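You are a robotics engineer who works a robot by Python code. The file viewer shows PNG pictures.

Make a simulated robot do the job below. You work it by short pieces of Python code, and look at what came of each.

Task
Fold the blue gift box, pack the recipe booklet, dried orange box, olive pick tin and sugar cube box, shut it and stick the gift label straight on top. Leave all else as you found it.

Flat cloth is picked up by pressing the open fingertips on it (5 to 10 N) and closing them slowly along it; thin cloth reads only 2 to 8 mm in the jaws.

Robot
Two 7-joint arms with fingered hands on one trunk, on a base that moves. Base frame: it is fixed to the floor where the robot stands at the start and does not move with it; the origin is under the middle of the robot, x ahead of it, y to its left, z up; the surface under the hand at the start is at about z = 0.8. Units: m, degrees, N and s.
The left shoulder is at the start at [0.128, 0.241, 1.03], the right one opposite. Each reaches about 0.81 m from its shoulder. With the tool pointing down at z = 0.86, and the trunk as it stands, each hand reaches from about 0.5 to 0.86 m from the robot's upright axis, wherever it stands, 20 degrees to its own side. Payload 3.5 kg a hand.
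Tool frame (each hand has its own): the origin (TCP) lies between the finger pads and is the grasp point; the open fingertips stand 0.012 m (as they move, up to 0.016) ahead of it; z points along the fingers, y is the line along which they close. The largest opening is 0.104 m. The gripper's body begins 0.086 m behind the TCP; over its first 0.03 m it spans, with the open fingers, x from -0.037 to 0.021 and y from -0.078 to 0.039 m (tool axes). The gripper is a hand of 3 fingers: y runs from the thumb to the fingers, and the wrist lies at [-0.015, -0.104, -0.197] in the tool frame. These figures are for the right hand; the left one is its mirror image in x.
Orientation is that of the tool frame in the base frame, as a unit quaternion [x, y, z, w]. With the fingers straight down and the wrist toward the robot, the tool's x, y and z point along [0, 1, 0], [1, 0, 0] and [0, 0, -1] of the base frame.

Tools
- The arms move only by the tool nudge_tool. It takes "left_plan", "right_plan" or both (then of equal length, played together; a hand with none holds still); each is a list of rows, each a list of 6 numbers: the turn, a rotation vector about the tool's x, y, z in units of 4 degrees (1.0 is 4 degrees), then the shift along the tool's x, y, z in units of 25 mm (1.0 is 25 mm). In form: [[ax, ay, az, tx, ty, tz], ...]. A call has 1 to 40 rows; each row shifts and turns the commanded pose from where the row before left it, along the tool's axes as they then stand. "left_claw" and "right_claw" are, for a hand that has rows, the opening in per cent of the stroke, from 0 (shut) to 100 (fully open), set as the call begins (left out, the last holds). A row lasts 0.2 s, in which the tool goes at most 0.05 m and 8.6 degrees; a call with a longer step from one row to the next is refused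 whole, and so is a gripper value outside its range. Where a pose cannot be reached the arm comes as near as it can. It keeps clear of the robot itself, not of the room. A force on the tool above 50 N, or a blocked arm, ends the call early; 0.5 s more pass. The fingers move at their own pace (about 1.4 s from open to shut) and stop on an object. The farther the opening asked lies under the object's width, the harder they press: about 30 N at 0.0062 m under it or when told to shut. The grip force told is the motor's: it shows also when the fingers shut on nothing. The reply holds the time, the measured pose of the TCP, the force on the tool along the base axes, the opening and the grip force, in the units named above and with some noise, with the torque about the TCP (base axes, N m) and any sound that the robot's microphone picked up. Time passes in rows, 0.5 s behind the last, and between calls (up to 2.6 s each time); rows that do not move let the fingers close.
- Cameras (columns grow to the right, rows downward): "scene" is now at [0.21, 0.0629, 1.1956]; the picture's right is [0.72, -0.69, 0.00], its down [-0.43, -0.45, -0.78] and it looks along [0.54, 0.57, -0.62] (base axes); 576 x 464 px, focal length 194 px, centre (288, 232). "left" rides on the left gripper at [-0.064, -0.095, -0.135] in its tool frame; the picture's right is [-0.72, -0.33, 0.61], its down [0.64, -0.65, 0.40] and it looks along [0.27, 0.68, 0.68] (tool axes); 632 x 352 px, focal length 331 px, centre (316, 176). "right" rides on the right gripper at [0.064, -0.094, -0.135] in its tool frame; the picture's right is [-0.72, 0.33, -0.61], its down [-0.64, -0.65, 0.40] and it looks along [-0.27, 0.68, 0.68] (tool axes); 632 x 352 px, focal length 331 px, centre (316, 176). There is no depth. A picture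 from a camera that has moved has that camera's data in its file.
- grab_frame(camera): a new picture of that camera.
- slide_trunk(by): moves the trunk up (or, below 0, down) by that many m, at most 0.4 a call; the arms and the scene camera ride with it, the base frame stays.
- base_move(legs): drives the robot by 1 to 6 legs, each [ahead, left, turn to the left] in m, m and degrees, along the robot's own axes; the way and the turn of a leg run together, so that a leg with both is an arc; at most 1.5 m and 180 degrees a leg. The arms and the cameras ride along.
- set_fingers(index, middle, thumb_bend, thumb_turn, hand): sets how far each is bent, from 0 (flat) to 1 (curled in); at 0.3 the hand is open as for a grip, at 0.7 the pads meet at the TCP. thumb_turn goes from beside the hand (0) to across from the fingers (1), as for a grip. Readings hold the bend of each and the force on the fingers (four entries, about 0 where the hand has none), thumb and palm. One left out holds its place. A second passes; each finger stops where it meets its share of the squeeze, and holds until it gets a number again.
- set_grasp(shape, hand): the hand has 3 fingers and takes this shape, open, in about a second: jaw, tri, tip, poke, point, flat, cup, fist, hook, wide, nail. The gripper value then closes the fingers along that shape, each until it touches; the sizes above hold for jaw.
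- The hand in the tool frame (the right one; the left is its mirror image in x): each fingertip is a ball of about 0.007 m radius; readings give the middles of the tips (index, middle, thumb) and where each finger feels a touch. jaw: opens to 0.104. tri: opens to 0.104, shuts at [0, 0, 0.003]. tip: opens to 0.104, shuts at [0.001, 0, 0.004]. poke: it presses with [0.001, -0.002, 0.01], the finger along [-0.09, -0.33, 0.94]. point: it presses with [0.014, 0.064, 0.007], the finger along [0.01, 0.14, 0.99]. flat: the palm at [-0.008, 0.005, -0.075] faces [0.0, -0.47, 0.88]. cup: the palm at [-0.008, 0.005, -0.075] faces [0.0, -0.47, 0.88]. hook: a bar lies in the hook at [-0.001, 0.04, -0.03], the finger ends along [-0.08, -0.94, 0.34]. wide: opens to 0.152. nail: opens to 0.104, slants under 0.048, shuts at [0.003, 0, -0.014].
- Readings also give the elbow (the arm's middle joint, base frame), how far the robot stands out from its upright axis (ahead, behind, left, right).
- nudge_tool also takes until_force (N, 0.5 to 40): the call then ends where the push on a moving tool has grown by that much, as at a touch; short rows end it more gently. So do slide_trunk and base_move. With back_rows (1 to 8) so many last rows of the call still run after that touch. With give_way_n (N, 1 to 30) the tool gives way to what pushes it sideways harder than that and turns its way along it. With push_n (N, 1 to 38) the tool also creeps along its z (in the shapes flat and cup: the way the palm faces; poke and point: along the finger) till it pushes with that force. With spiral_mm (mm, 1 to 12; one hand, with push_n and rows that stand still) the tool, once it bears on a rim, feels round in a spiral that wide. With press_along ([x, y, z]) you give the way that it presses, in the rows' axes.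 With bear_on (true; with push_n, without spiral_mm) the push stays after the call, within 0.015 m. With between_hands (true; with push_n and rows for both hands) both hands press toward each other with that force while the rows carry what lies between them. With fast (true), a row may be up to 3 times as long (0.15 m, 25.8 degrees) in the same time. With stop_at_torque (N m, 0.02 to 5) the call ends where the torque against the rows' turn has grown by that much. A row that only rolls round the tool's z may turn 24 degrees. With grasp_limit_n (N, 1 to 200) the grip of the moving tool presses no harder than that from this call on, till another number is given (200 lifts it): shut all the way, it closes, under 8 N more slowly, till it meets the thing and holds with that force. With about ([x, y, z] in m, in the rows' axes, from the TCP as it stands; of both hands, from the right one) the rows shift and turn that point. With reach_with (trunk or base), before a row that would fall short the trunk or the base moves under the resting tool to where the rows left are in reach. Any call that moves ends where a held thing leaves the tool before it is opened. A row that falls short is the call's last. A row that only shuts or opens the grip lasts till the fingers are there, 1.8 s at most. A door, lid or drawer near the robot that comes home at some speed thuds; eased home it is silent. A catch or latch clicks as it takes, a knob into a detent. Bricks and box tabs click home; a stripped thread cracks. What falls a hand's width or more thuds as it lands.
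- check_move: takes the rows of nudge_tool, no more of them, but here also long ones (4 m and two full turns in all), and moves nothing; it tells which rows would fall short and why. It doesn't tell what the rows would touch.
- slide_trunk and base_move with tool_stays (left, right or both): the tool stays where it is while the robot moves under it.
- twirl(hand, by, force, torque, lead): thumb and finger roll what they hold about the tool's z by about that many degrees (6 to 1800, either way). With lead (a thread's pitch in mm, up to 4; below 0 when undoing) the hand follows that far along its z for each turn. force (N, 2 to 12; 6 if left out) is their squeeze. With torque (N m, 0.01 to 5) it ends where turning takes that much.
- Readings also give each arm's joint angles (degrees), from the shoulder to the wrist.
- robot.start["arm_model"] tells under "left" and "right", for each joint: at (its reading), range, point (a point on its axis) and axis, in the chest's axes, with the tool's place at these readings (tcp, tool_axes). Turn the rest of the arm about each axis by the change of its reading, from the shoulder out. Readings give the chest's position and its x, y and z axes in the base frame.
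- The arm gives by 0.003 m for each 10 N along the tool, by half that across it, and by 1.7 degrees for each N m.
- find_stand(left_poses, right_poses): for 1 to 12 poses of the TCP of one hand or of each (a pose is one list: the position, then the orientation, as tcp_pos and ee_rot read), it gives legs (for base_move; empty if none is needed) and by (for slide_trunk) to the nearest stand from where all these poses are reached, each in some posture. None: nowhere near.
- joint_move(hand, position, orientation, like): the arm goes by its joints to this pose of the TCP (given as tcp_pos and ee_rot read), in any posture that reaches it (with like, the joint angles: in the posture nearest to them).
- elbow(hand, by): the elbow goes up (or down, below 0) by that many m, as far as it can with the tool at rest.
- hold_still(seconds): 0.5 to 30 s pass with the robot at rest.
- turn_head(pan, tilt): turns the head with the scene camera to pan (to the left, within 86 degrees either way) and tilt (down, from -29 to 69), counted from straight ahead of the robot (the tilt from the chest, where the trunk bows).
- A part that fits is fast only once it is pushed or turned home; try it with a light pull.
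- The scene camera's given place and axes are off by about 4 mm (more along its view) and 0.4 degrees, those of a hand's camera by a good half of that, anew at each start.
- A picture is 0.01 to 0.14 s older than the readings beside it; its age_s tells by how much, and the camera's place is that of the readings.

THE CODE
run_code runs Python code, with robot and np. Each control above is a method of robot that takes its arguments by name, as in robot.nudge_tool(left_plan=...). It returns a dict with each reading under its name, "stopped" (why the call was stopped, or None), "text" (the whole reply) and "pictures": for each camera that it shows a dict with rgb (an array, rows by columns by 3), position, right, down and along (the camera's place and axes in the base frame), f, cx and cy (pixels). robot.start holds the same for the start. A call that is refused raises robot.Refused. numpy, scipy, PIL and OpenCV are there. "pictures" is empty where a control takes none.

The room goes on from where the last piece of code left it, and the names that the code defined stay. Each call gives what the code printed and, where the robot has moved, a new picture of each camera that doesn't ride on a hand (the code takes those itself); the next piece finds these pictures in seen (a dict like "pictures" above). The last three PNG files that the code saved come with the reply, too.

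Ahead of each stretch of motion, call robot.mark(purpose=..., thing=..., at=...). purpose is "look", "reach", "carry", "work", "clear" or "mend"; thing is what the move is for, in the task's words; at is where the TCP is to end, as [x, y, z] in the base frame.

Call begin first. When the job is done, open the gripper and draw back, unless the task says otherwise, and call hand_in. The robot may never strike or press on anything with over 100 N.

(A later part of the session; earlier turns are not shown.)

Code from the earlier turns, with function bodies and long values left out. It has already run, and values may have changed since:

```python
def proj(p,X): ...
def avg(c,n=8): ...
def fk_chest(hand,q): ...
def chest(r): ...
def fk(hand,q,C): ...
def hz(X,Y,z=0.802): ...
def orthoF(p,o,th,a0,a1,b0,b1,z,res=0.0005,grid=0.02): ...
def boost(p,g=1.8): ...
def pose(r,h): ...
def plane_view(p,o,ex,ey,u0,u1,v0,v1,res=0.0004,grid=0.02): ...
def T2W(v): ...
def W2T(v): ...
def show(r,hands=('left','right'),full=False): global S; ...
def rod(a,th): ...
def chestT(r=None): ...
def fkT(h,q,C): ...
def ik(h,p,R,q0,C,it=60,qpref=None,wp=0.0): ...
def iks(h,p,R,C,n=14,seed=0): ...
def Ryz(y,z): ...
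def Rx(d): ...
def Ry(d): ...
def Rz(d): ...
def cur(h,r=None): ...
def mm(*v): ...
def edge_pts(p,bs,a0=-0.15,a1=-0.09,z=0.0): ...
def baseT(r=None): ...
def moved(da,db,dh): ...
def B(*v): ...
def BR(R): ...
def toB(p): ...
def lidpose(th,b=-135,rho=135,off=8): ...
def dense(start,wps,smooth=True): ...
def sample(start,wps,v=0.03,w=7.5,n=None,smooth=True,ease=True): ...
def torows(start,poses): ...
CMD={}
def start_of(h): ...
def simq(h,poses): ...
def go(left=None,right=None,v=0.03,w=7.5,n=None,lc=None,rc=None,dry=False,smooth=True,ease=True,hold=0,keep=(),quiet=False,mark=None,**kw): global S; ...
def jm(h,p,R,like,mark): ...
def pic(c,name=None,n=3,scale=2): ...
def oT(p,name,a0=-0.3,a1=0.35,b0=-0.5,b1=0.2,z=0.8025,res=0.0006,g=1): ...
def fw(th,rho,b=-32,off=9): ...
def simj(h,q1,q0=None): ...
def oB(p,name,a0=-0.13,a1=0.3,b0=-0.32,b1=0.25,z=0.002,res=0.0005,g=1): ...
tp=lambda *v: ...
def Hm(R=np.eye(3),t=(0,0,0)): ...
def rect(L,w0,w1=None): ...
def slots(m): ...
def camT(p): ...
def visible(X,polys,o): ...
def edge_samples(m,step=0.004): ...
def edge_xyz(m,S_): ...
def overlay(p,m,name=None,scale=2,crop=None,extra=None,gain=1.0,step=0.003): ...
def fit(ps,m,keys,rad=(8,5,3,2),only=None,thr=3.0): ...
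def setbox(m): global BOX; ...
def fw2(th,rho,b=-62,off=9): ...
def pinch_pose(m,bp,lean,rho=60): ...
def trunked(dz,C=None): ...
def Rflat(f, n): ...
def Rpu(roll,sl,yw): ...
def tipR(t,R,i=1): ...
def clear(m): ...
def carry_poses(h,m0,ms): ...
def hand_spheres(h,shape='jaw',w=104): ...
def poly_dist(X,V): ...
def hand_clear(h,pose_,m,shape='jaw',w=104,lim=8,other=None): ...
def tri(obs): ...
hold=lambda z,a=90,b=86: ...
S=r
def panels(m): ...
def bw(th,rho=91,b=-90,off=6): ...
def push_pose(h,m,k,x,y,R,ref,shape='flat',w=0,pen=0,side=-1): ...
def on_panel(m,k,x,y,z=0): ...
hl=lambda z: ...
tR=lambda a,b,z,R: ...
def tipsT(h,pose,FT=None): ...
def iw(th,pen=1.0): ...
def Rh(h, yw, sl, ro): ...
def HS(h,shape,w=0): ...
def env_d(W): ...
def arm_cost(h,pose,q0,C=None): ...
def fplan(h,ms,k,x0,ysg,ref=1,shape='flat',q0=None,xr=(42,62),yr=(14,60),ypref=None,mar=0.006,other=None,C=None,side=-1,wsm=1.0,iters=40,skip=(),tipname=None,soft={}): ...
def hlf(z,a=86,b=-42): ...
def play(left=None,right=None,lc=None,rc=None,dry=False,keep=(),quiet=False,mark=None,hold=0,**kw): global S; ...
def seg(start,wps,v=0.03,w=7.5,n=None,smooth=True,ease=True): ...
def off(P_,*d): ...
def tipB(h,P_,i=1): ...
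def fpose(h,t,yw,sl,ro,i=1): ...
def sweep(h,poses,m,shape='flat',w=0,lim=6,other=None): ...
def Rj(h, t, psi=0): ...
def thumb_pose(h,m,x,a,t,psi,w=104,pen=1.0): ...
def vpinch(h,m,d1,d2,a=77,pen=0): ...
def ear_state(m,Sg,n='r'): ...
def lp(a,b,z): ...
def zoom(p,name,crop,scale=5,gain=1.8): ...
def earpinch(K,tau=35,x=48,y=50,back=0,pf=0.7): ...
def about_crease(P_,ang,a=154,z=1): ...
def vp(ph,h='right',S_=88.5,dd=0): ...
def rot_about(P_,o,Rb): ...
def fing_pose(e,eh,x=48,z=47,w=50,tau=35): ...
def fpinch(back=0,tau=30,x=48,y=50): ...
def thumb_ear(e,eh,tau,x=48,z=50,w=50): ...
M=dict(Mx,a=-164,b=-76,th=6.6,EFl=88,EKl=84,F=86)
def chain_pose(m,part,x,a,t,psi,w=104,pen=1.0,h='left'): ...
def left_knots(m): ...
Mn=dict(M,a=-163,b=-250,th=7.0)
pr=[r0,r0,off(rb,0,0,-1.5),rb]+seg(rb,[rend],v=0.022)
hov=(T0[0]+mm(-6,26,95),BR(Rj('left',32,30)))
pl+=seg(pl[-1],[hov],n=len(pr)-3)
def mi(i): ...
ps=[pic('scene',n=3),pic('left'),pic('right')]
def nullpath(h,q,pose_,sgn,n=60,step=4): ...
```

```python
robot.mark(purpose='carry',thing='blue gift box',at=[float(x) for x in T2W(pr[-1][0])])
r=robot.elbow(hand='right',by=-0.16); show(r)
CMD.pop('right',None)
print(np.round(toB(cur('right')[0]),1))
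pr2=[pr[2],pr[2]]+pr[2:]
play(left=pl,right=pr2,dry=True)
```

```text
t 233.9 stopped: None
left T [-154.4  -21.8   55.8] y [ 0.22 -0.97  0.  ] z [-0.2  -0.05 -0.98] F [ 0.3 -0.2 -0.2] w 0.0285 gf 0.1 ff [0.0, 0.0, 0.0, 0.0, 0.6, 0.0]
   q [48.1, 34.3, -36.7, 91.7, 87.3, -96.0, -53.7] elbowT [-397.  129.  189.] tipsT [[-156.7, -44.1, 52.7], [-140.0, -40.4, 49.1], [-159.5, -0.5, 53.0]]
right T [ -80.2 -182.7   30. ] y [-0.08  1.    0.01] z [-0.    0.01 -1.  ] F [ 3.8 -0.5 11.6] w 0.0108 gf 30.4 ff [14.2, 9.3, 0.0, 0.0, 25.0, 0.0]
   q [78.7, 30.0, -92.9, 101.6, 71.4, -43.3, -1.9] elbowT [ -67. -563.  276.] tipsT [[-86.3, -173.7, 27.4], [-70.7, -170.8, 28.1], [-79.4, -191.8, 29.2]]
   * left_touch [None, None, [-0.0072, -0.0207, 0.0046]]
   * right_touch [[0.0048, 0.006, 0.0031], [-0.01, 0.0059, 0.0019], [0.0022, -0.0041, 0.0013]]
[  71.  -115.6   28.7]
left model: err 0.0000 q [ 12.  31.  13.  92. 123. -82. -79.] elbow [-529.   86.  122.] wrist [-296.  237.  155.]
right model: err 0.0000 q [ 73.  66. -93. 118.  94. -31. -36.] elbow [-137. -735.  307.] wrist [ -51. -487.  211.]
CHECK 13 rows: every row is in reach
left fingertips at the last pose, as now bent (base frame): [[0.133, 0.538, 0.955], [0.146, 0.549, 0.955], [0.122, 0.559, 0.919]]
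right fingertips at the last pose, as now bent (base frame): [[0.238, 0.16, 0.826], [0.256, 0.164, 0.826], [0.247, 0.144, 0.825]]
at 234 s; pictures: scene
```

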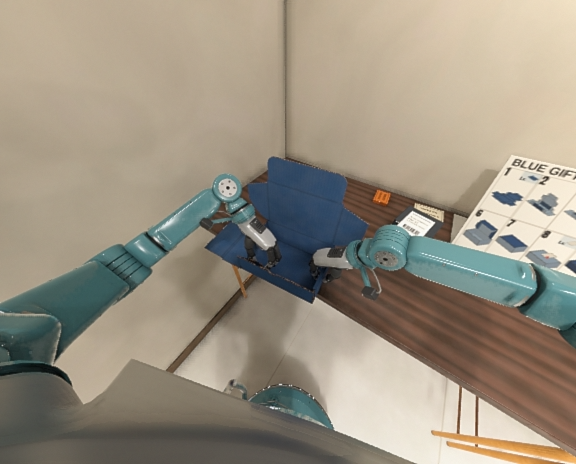

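```python
CMD['right']=pr[0]
r=play(left=pl,right=pr,lc=100,mark=('carry','blue gift box','right'),keep=('left','right'))
ps=[pic('scene',n=3),pic('left'),pic('right')]
Mx=fit(ps,dict(Mn),['a','b','th','K','F'],rad=(12,8,5,3,2))
Mx=fit(ps,Mx,['a','b','th','K','F','EKl','EFl','Sl'])
overlay(ps[0],Mx,'s.png',4,(200,130,500,420)); overlay(ps[1],Mx,'l.png',2,gain=1.5)
```

```text
t 237.2 stopped: None
left T [-173.1   51.2  138.8] y [ 0.32 -0.43  0.85] z [ 0.51 -0.68 -0.53] F [ 0.2 -0.1 -0.2] w 0.1007 gf 0.1 ff [0.1, 0.0, 0.1, 0.1, 0.1, 0.1]
   q [11.5, 33.8, 10.4, 92.4, 126.4, -79.5, -80.4] elbowT [-537.   97.  128.] tipsT [[-157.9, 20.0, 185.3], [-144.2, 29.7, 186.5], [-191.4, 76.1, 87.4]]
right T [ -79.6 -355.1   31.5] y [-0.08  0.99  0.15] z [-0.02  0.15 -0.99] F [-0.2  1.3 -0.2] w 0.0103 gf 29.9 ff [17.2, 7.8, 0.1, 0.0, 24.6, 0.0]
   q [70.9, 65.9, -91.0, 119.0, 92.3, -31.8, -35.4] elbowT [-141. -737.  305.] tipsT [[-85.6, -343.7, 30.3], [-69.4, -343.7, 31.2], [-82.5, -362.6, 29.5]]
   * right_touch [[0.0061, 0.0067, 0.0014], [-0.0105, 0.0054, 0.0004], [0.0034, -0.0027, 0.0011]]
   * left joints allow a turn about the tool's z of [120.0, -70.0]
   * right joints allow a turn about the tool's z of [0.0, -190.0]
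{'a': -143.5, 'b': -233.2, 'th': -4.7, 'K': 87.0, 'F': 84.5} n 2149 med 0.28
{'a': -143.2, 'b': -234.0, 'th': -4.7, 'K': 86.9, 'F': 84.3, 'EKl': 88.1, 'EFl': 91.4, 'Sl': 0.8} n 2205 med 0.27
at 237 s; pictures: scene, s.png, l.png
```

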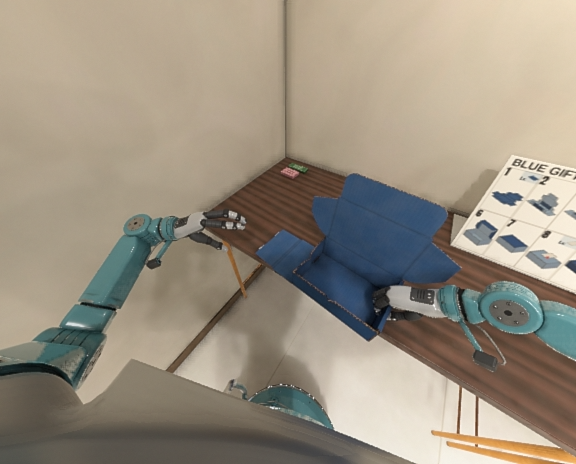

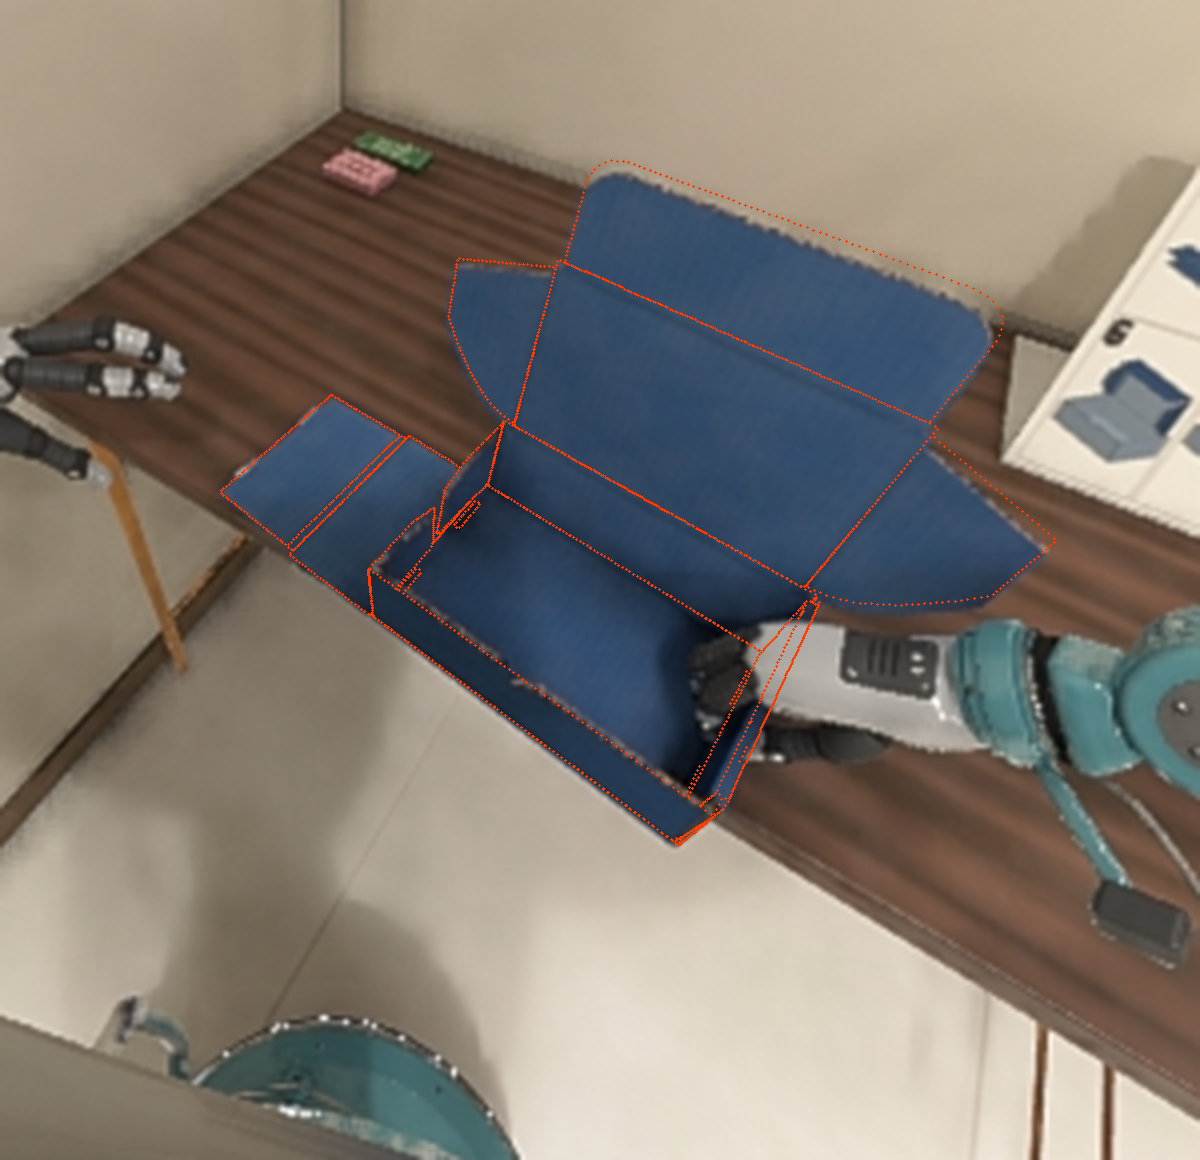

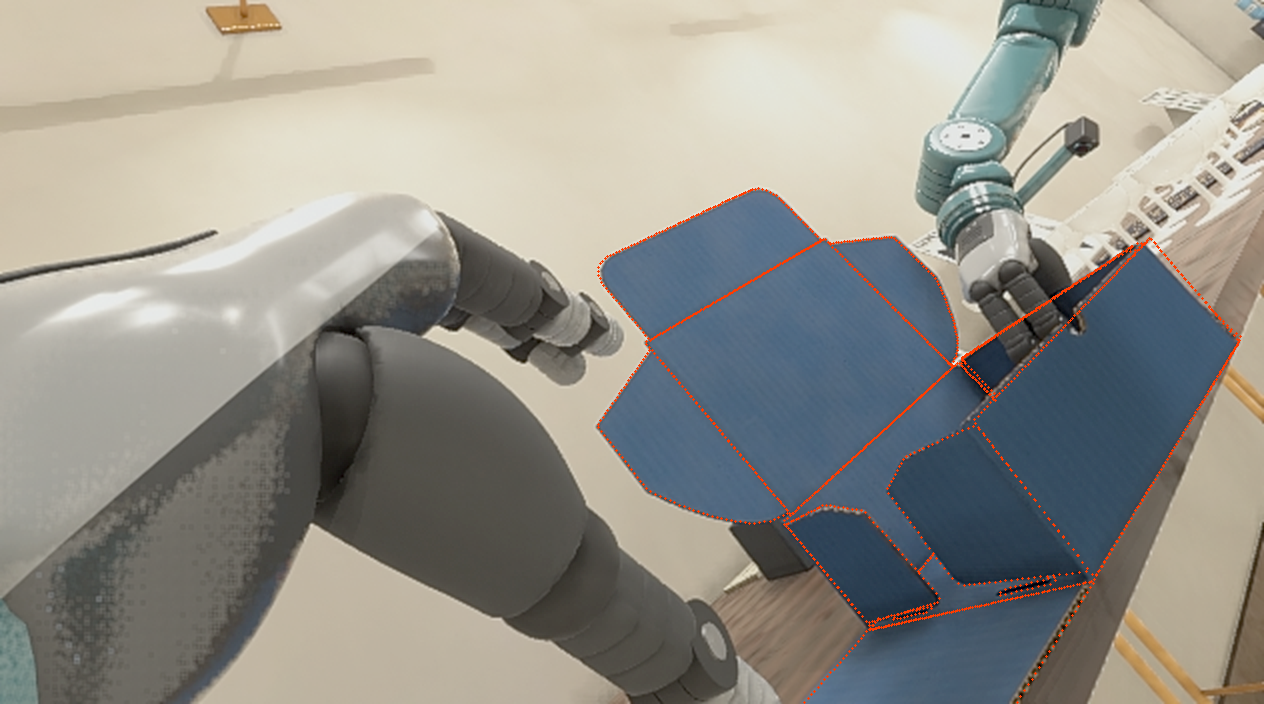

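```python
print([np.round(p[1][:,2],2).tolist() for p in pr], np.round(pr[-1][1][:,1],2))
M1=fit(ps,Mx,['a','b','th','K','F','EKl','EFl','Sl','L','T'])
M2=fit(ps[:1],M1,['a','b','th','K','F','L'])
M3=fit(ps[1:2],M1,['a','b','th','K','F','L','EKl','EFl'])
M4=fit(ps,dict(M1,roll=0.5),['a','b','th','K','F','EKl','EFl','Sl','L','roll'])
overlay(ps[0],M4,'s.png',4,(200,130,500,420)); overlay(ps[2],M4,'r.png',2,gain=1.5)
```

```text
[[-0.0, 0.01, -1.0], [-0.0, 0.01, -1.0], [-0.0, 0.01, -1.0], [-0.0, 0.01, -1.0], [-0.01, 0.02, -1.0], [-0.01, 0.04, -1.0], [-0.01, 0.05, -1.0], [-0.01, 0.07, -1.0], [-0.01, 0.09, -1.0], [-0.02, 0.11, -0.99], [-0.02, 0.12, -0.99], [-0.02, 0.14, -0.99], [-0.02, 0.15, -0.99]] [-0.09  0.99  0.15]
{'a': -142.9, 'b': -233.8, 'th': -4.5, 'K': 88.2, 'F': 84.2, 'EKl': 88.0, 'EFl': 91.8, 'Sl': 0.8, 'L': 0.1, 'T': -6.7} n 2207 med 0.27
{'a': -145.0, 'b': -232.3, 'th': -5.1, 'K': 86.7, 'F': 85.5, 'L': 5.5} n 1083 med 0.18
{'a': -142.7, 'b': -232.3, 'th': -4.8, 'K': 87.5, 'F': 86.9, 'L': 0.8, 'EKl': 89.1, 'EFl': 94.1} n 923 med 0.24
{'a': -142.6, 'b': -233.8, 'th': -4.4, 'K': 88.2, 'F': 84.0, 'EKl': 88.1, 'EFl': 91.7, 'Sl': 0.6, 'L': 0.3, 'roll': -0.2} n 2236 med 0.27
at 237 s; pictures: s.png, r.png
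```

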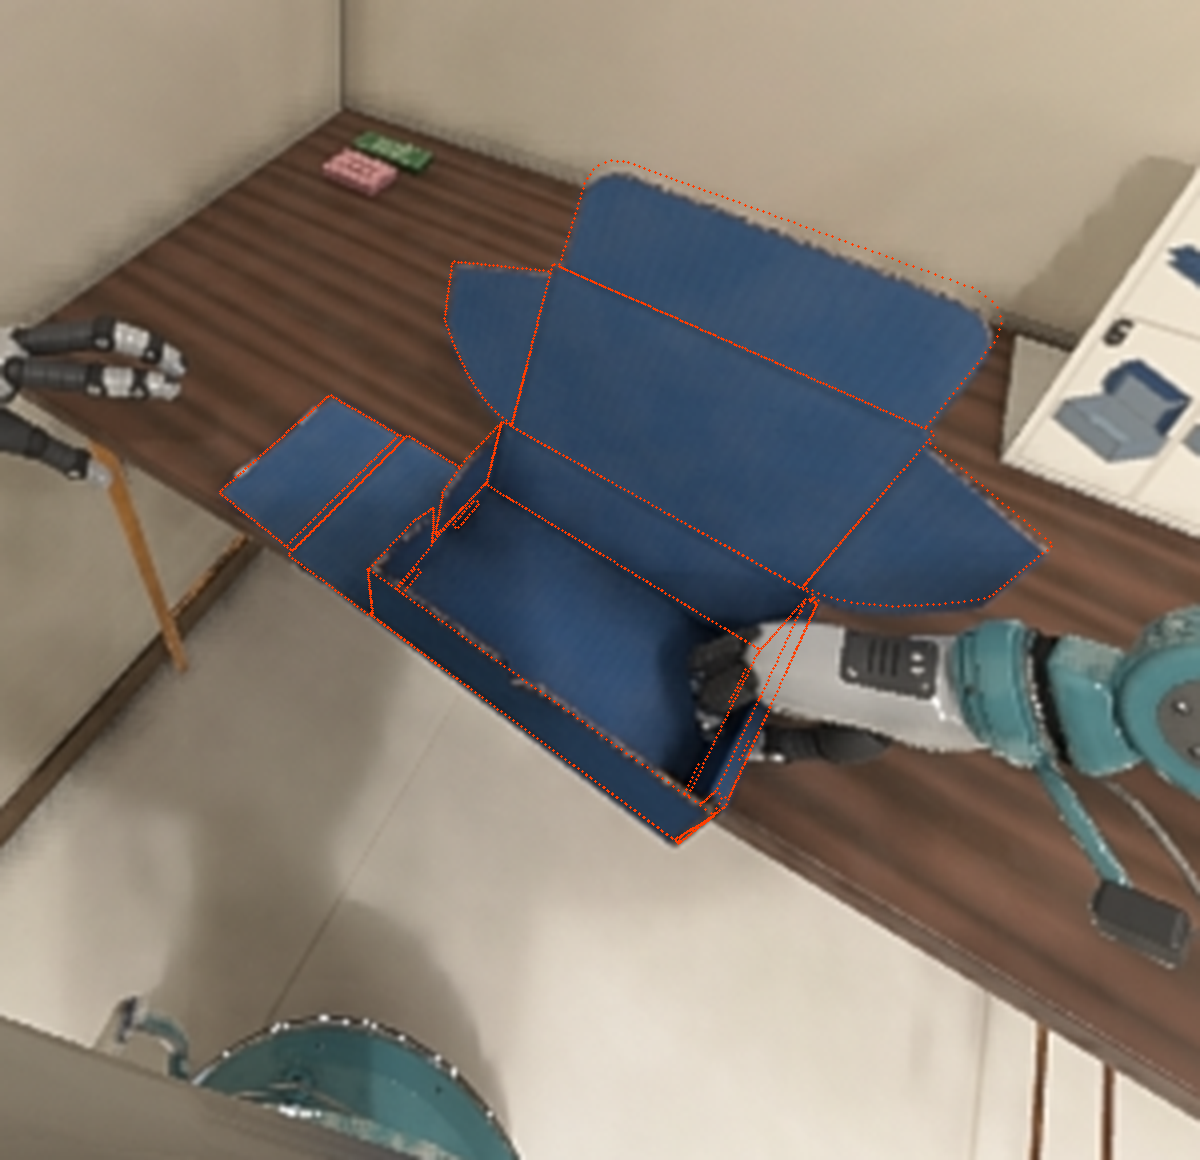

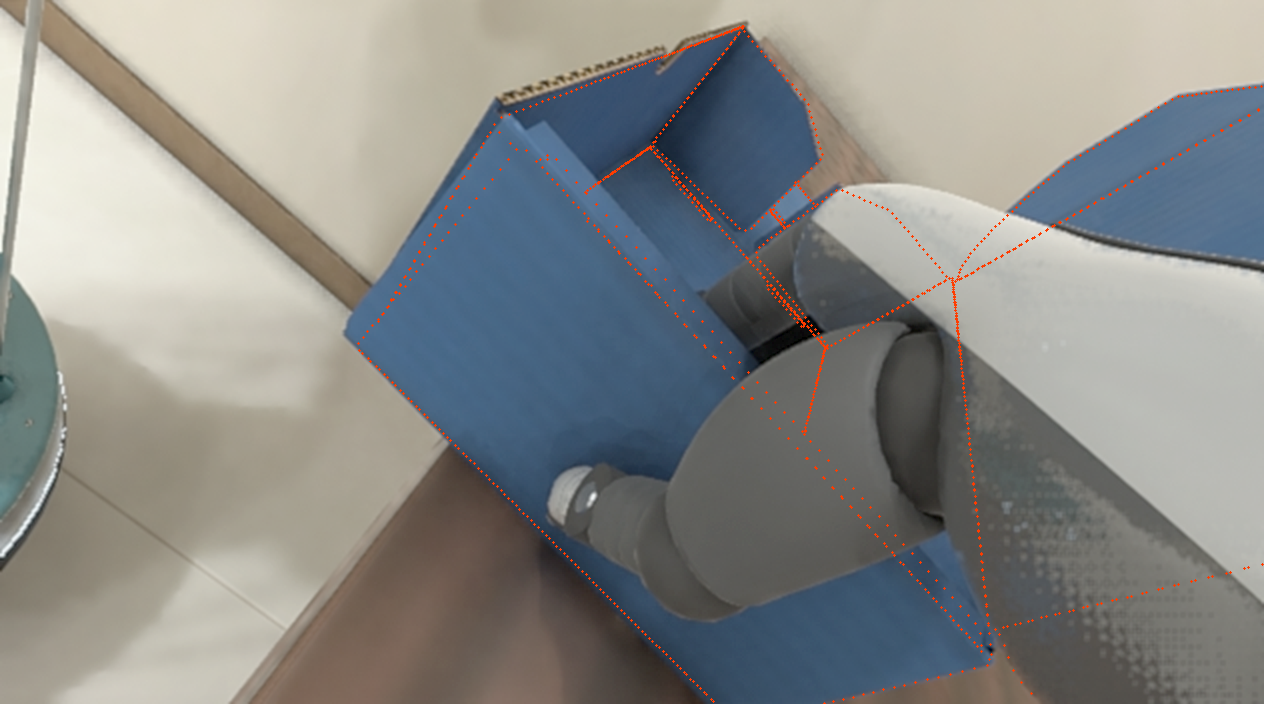

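```python
M=dict(M1,T=0,L=0); setbox(M)
st=start_of('right')
pr=seg(st,[(st[0],Rz(13)@st[1])],n=5)
r=play(right=pr,mark=('carry','blue gift box','right'),keep=('right',))
ps=[pic('scene',n=3),pic('left'),pic('right')]
Mx=fit(ps,dict(M,a=-165,b=-250,th=7.5),['a','b','th','K','F'],rad=(12,8,5,3,2))
Mx=fit(ps,Mx,['a','b','th','K','F','EKl','EFl','Sl'])
overlay(ps[0],Mx,'s.png',3,(200,130,500,420)); overlay(ps[1],Mx,'l.png',2,gain=1.5)
```

```text
t 238.6 stopped: None
right T [ -79.3 -356.2   30.1] y [-0.3   0.94  0.15] z [-0.05  0.14 -0.99] F [-0.1 -0.6  0.1] w 0.0101 gf 29.9 ff [17.6, 7.7, 0.1, 0.0, 25.3, 0.1]
   q [71.2, 62.3, -89.0, 112.1, 107.7, -40.9, -57.6] elbowT [-128. -721.  299.] tipsT [[-87.7, -346.4, 28.8], [-71.9, -342.9, 29.8], [-80.0, -363.6, 27.5]]
   * right_touch [[0.0065, 0.0071, 0.0012], [-0.0102, 0.0042, 0.0009], [0.0018, -0.0034, 0.0024]]
   * right joints allow a turn about the tool's z of [20.0, -170.0]
{'a': -165.3, 'b': -248.9, 'th': 7.0, 'K': 87.9, 'F': 85.1} n 2300 med 0.27
{'a': -165.3, 'b': -248.7, 'th': 7.0, 'K': 87.9, 'F': 85.1, 'EKl': 88.4, 'EFl': 91.9, 'Sl': 0.4} n 2303 med 0.26
at 239 s; pictures: scene, s.png, l.png
```

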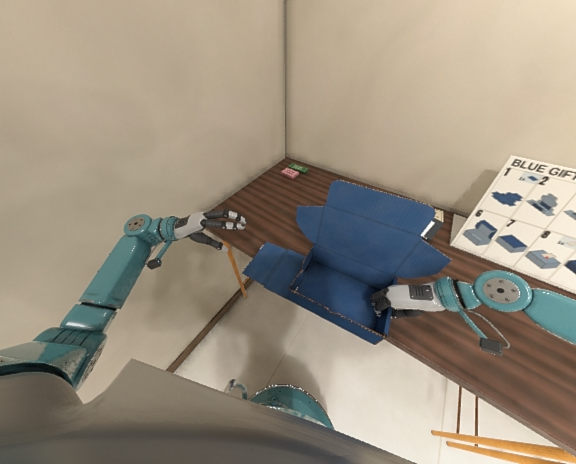

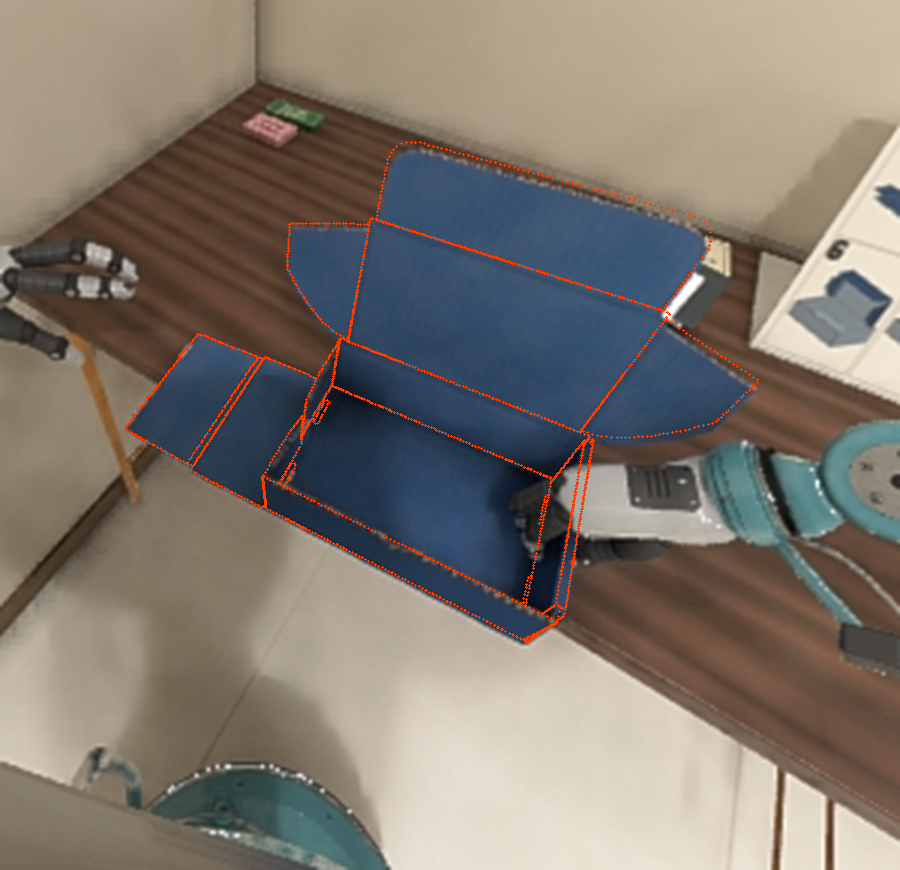

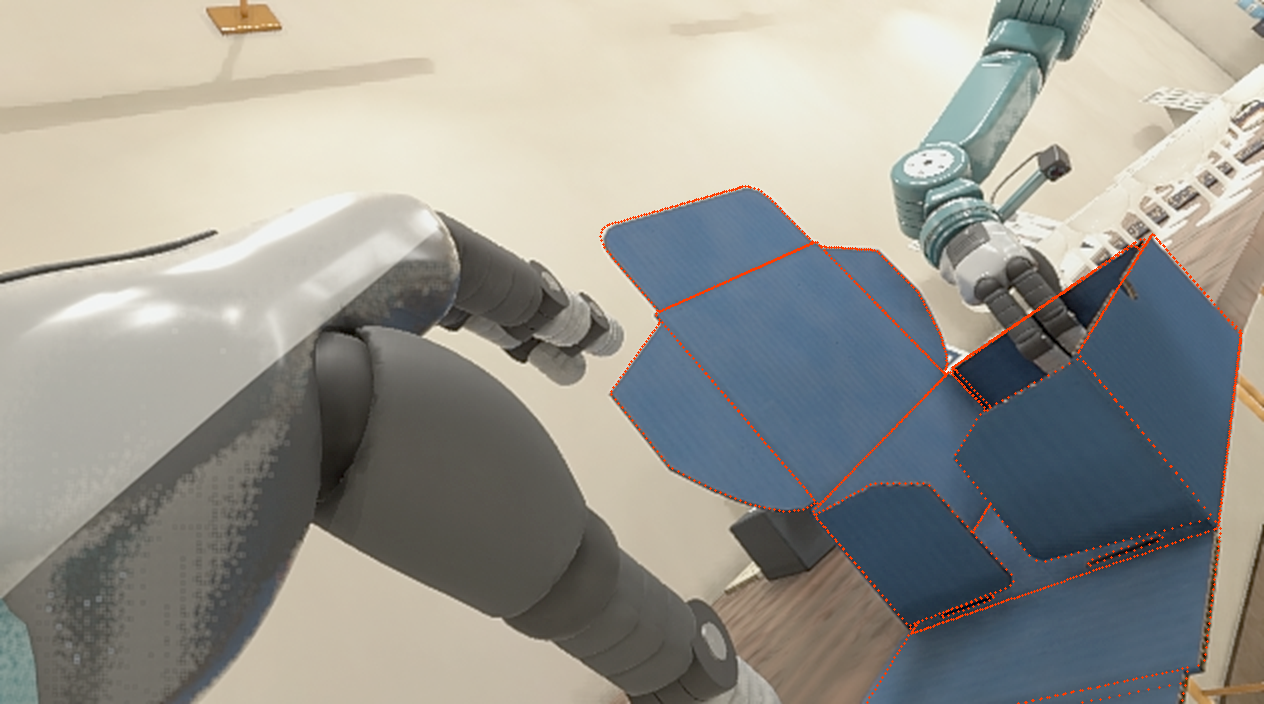

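```python
M=dict(Mx,Sl=0); setbox(M)
KN=left_knots(M)
T0=KN[0][2]
st=start_of('right'); print(np.round(toB(st[0]),1))
up=(B(72,-118,104),BR(Rj('right',78)))
pr1=[st]+seg(st,[(st[0]+mm(0,0,30),st[1]),up],v=0.025)
hold_=(B(88,-12,15),BR(Rj('right',68)))
pr2=seg(up,[(B(80,-80,106),BR(Rj('right',74))),(B(88,-22,60),BR(Rj('right',68))),(B(88,-12,20),hold_[1])],v=0.028)
pre=(T0[0]-T0[1][:,2]*0.045+mm(0,0,-5),T0[1])
sl=start_of('left')
pl1=seg(sl,[(pre[0]+mm(0,0,30),pre[1])],n=len(pr1))
pl2=seg(pl1[-1],[pre,(T0[0]+mm(0,0,-5),T0[1])],n=len(pr2))
print(len(pr1),len(pr2))
sweep('right',pr1[3:],M,'jaw',36,4); sweep('right',pr2,M,'jaw',0,6)
sweep('left',pl1+pl2,M,'jaw',104,6)
play(left=pl1+pl2,right=pr1+pr2,dry=True)
```

```text
[  73.1 -117.1   30.4]
5 7
right 6 [ 88. -12.  20.] {'thumbtip-base': 6}
left 10 [ 25. 277.  38.] {'thumb-Il': 6, 'thumbtip-Il': 6}
left 11 [ 28. 273.  38.] {'thumb-Il': 3, 'thumbtip-Il': 3}
left model: err 0.0000 q [  16.   15.   12.   53.  137. -100. -114.] elbow [-481.   20.   91.] wrist [-303.  180.  -55.]
right model: err 0.0000 q [ 64.  50. -87. 107. 105. -22. -50.] elbow [-113. -673.  255.] wrist [ -41. -417.  165.]
CHECK 12 rows: every row is in reach
left fingertips at the last pose, as now bent (base frame): [[0.135, 0.519, 0.896], [0.146, 0.532, 0.898], [0.133, 0.53, 0.779]]
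right fingertips at the last pose, as now bent (base frame): [[0.237, 0.27, 0.822], [0.253, 0.271, 0.822], [0.242, 0.253, 0.817]]
at 239 s; pictures: scene
```

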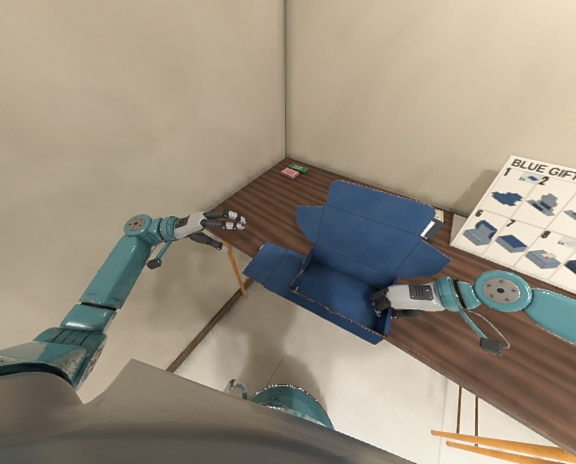

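```python
r=play(left=[pl1[0]]+pl1,right=[st]+pr1,rc=36,mark=('reach','blue gift box','left'),keep=('left','right'),quiet=True)
pr2b=pr2+[(B(88,-12,13),hold_[1]),(B(88,-12,9),hold_[1])]
pl2b=seg(pl1[-1],[pre,(T0[0]+mm(0,0,-6),T0[1])],n=len(pr2b))
r=play(left=pl2b,right=pr2b,rc=0,mark=('reach','blue gift box','left'),keep=('left','right'))
ps=[pic('scene',n=3),pic('left'),pic('right')]
Mx=fit(ps,M,['a','b','th','K','F','Sl'])
overlay(ps[0],Mx,'s.png',3,(170,130,500,420)); overlay(ps[1],Mx,'l.png',2,gain=1.5)
```

```text
t 242.6 stopped: None
left T [-168.4   24.4   38. ] y [ 0.03 -0.04  1.  ] z [ 0.7  -0.71 -0.05] F [-0.1 -1.1  0. ] w 0.1007 gf 0.2 ff [0.0, 0.0, 0.0, 0.0, 0.1, 0.0]
   q [16.8, 14.6, 11.9, 52.1, 136.8, -100.8, -114.6] elbowT [-479.   19.   88.] tipsT [[-168.2, 14.7, 95.2], [-156.4, 26.5, 96.5], [-169.5, 26.1, -22.0]]
right T [ -76.4 -250.5   13. ] y [-0.11  0.92  0.38] z [-0.04  0.37 -0.93] F [-1.  -3.5  7.6] w 0.0 gf 30.1 ff [0.0, 0.0, 0.0, 0.1, 0.0, 0.0]
   q [63.2, 49.9, -87.3, 105.8, 105.0, -21.1, -51.6] elbowT [-114. -674.  247.] tipsT [[-82.7, -247.9, 10.7], [-65.7, -247.7, 10.9], [-74.9, -250.4, 12.9]]
   * left joints allow a turn about the tool's z of [60.0, -140.0]
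   * right joints allow a turn about the tool's z of [0.0, -180.0]
{'a': -164.7, 'b': -246.8, 'th': 7.6, 'K': 87.4, 'F': 87.3, 'Sl': 0.3} n 1628 med 0.26
at 243 s; pictures: scene, s.png, l.png
```

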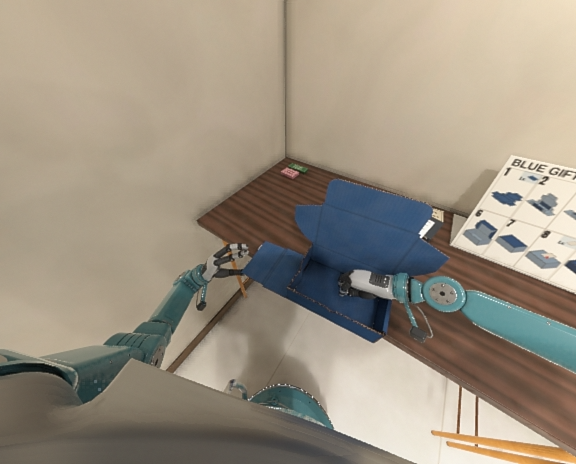

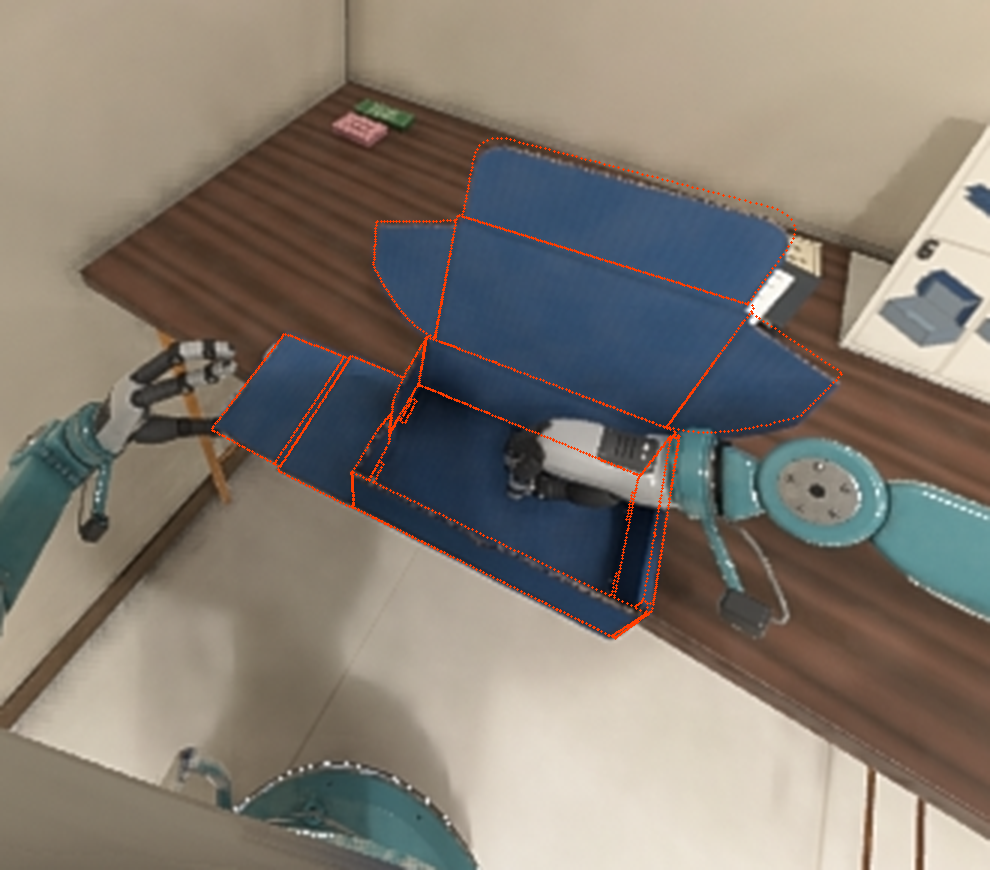

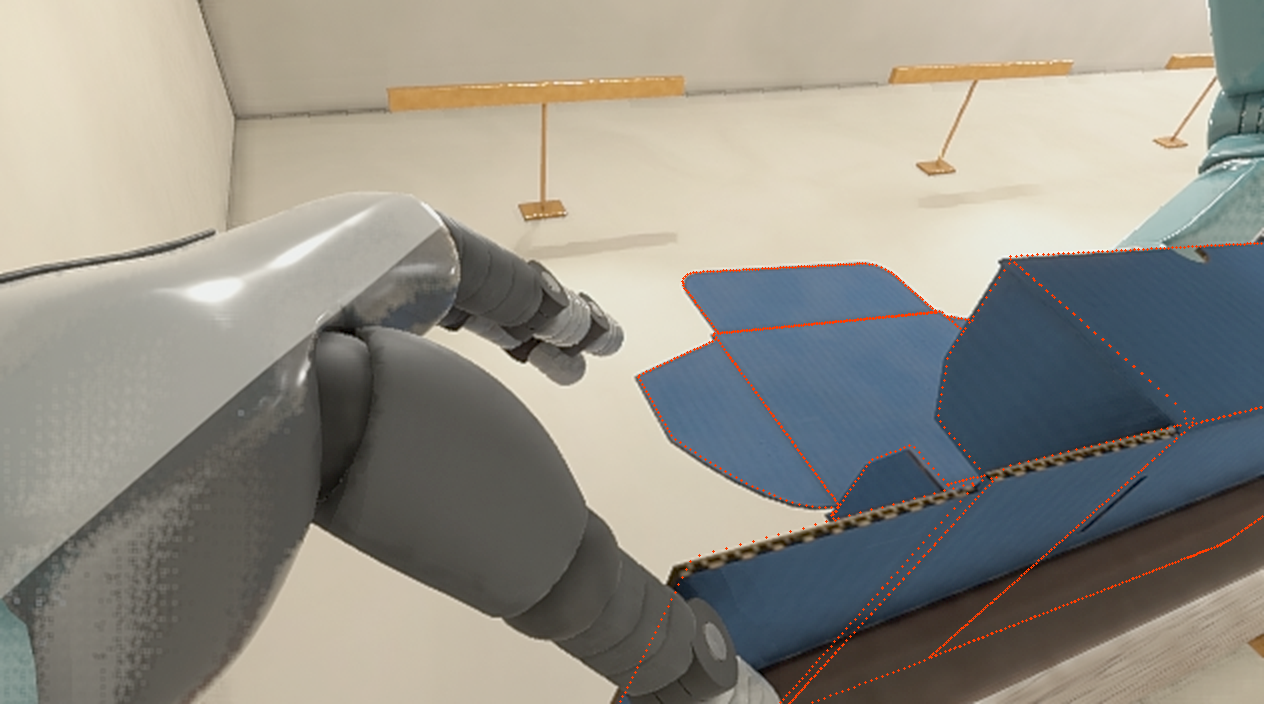

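```python
M=dict(M,a=-165,b=-247.6,th=7.4,Sl=0); setbox(M)
KN=left_knots(M)
Tk=[k[2] for k in KN if k[0]=='T']; Fk=[k[2] for k in KN if k[0]=='F']
def tips(h,P_,w=104): 
    return np.round(toB(P_[0]+P_[1]@mm(0,w/2+7,3.5))),np.round(toB(P_[0]+P_[1]@mm(0,-w/2-7,2.5)))
for P_ in Tk+Fk: print(np.round(toB(P_[0])),tips('left',P_))
sl=start_of('left')
pa=seg(sl,Tk,v=0.022,w=6)
mid=(B(26,256,160),BR(Rj('left',12,35))); low=(B(26,262,46),Fk[0][1])
pb=seg(pa[-1],[(B(30,190,196),Tk[3][1]),mid,low],v=0.035,w=7)
print(len(pa),len(pb))
for P_ in pb: print(np.round(toB(P_[0])),tips('left',P_))
sweep('left',pb[3:],dict(M,Sl=48),'jaw',104,6); sweep('left',pb[3:],dict(M,Sl=42),'jaw',104,4)
sweep('left',pa,dict(M,Sl=-90),'jaw',104,8)
play(left=pa+pb,dry=True)
```

```text
[ 28. 273.  43.] (array([ 32., 268., 102.]), array([ 28., 273., -16.]))
[ 30. 268.  87.] (array([ 35., 261., 145.]), array([ 28., 270.,  28.]))
[ 35. 240. 137.] (array([ 43., 229., 194.]), array([ 30., 246.,  78.]))
[ 39. 187. 180.] (array([ 50., 171., 236.]), array([ 32., 198., 123.]))
[ 43. 121. 199.] (array([ 55., 101., 253.]), array([ 34., 136., 143.]))
[ 19. 233.  49.] (array([ 28., 220., 106.]), array([ 14., 241.,  -9.]))
[ 26. 192.  78.] (array([ 34., 178., 135.]), array([ 22., 200.,  20.]))
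[ 35. 146.  91.] (array([ 42., 131., 147.]), array([ 31., 156.,  33.]))
[ 48. 126.  92.] (array([ 54., 105., 147.]), array([ 45., 141.,  35.]))
[ 63. 112.  86.] (array([ 66.,  84., 138.]), array([ 60., 134.,  31.]))
13 9
[ 39. 139. 199.] (array([ 50., 119., 253.]), array([ 30., 153., 142.]))
[ 33. 171. 197.] (array([ 43., 154., 253.]), array([ 25., 183., 140.]))
[ 29. 203. 194.] (array([ 39., 188., 250.]), array([ 22., 213., 136.]))
[ 27. 234. 182.] (array([ 37., 220., 238.]), array([ 21., 243., 124.]))
[ 26. 256. 159.] (array([ 35., 243., 216.]), array([ 20., 264., 101.]))
[ 26. 260. 126.] (array([ 35., 247., 183.]), array([ 20., 268.,  68.]))
[ 26. 261.  94.] (array([ 35., 248., 151.]), array([ 20., 269.,  35.]))
[ 26. 262.  61.] (array([ 35., 249., 118.]), array([ 20., 270.,   3.]))
[ 26. 262.  46.] (array([ 35., 249., 103.]), array([ 21., 270., -12.]))
left 0 [ 27. 234. 182.] {'thumbtip-Il': 6}
left 4 [ 26. 262.  61.] {'indextip-Il': 0}
left 5 [ 26. 262.  46.] {'indextip-Il': 1}
left model: err 0.0000 q [  12.   17.   11.   67.  132.  -93. -107.] elbow [-506.   24.   90.] wrist [-304.  187.  -14.]
CHECK 22 rows: every row is in reach
left fingertips at the last pose, as now bent (base frame): [[0.139, 0.503, 0.902], [0.151, 0.514, 0.904], [0.124, 0.526, 0.788]]
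at 243 s; pictures: scene
```

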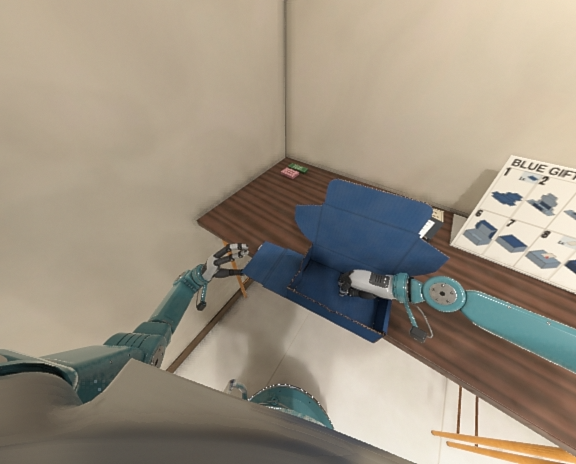

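```python
mid=(B(26,264,160),BR(Rj('left',12,35))); mid2=(B(26,274,125),Fk[0][1])
pb=seg(pa[-1],[(B(30,190,196),Tk[3][1]),mid,mid2],v=0.035,w=7)
sr=start_of('right')
r=play(left=[sl]+pa+pb,right=[off(sr,0,0,-4.5)],mark=('work','blue gift box','left'),keep=('left','right'))
ps=[pic('scene',n=3),pic('left'),pic('right')]
Mx=fit(ps,dict(M,Sl=47),['a','b','th','Sl','Il'],rad=(14,8,5,3,2))
overlay(ps[0],Mx,'s.png',3,(170,130,500,420)); overlay(ps[1],Mx,'l.png',2,gain=1.5)
```

```text
t 247.2 stopped: None
left T [-175.5   26.8  126.9] y [ 0.13 -0.16  0.98] z [ 0.65 -0.73 -0.2 ] F [ 0.1 -0.1 -0.3] w 0.1008 gf 0.1 ff [0.0, 0.1, 0.0, 0.1, 0.0, 0.1]
   q [8.5, 19.7, 14.0, 84.4, 134.8, -84.5, -93.8] elbowT [-528.   29.   95.] tipsT [[-170.9, 11.7, 182.4], [-157.7, 21.6, 183.7], [-182.5, 35.4, 67.9]]
right T [ -75.9 -248.9   11.4] y [-0.11  0.92  0.38] z [-0.03  0.38 -0.92] F [ 1.9 -1.3 13.9] w 0.0 gf 29.9 ff [0.0, 0.0, 0.0, 0.0, 0.0, 0.1]
   q [62.3, 49.5, -86.5, 105.1, 105.7, -20.9, -53.2] elbowT [-118. -671.  248.] tipsT [[-82.5, -244.7, 8.7], [-66.7, -245.5, 10.5], [-75.6, -247.2, 11.6]]
   * left joints allow a turn about the tool's z of [100.0, -120.0]
   * right joints allow a turn about the tool's z of [0.0, -180.0]
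{'a': -163.7, 'b': -246.7, 'th': 7.8, 'Sl': 38.6, 'Il': -11.4} n 1607 med 0.33
at 247 s; pictures: scene, s.png, l.png
```

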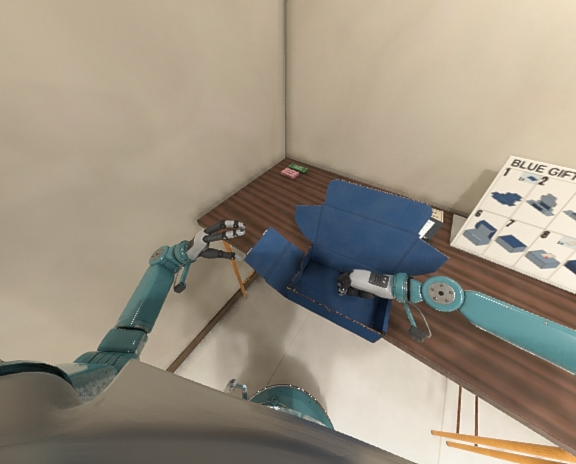

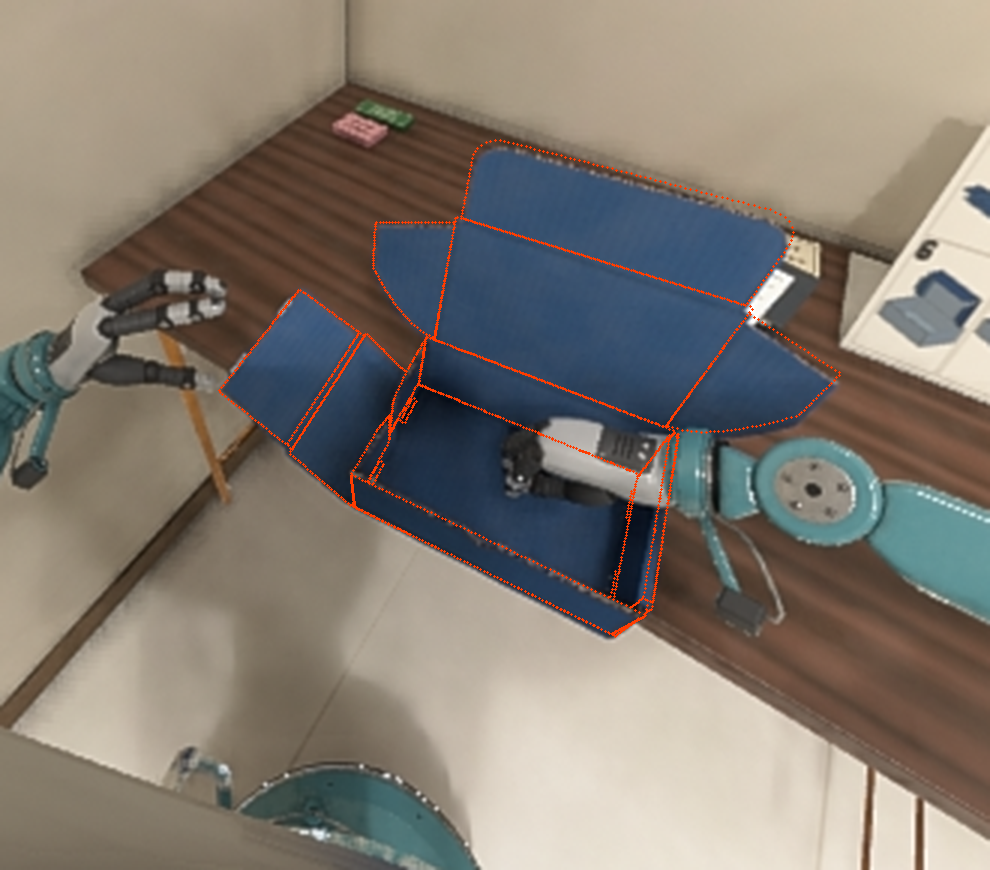

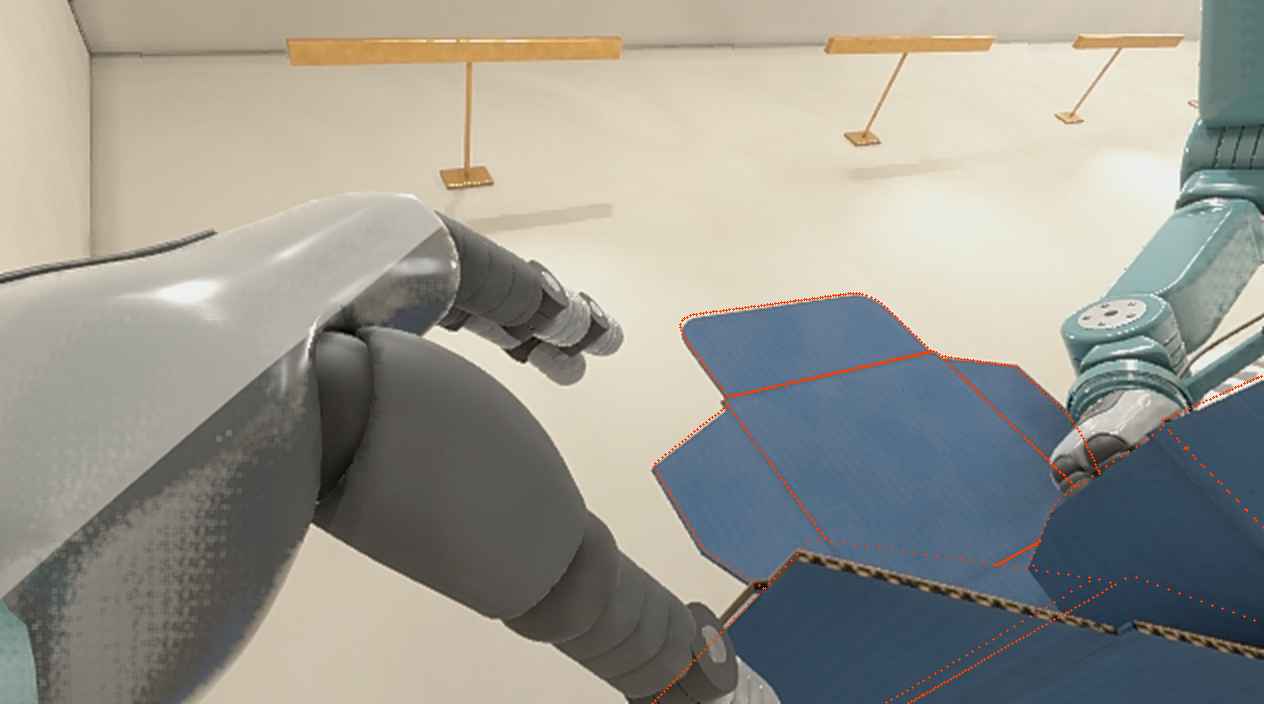

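```python
for s0 in (28,33,38,43):
    Mx=fit(ps,dict(M,Sl=s0,Il=0),['a','b','th','Sl'],rad=(10,6,4,3,2))
Mx=fit(ps,dict(M,Sl=36,Il=0),['a','b','th','Sl'],rad=(10,6,4,3,2))
overlay(ps[0],Mx,'s.png',5,(200,190,380,340)); overlay(ps[1],Mx,'l.png',2,gain=1.5)
```

```text
{'a': -163.6, 'b': -246.6, 'th': 7.7, 'Sl': 32.5} n 1619 med 0.33
{'a': -163.6, 'b': -246.7, 'th': 7.7, 'Sl': 32.7} n 1616 med 0.33
{'a': -163.6, 'b': -246.6, 'th': 7.7, 'Sl': 32.9} n 1615 med 0.31
{'a': -163.7, 'b': -246.7, 'th': 7.8, 'Sl': 34.6} n 1549 med 0.31
{'a': -163.6, 'b': -246.6, 'th': 7.7, 'Sl': 32.8} n 1623 med 0.31
at 247 s; pictures: s.png, l.png
```

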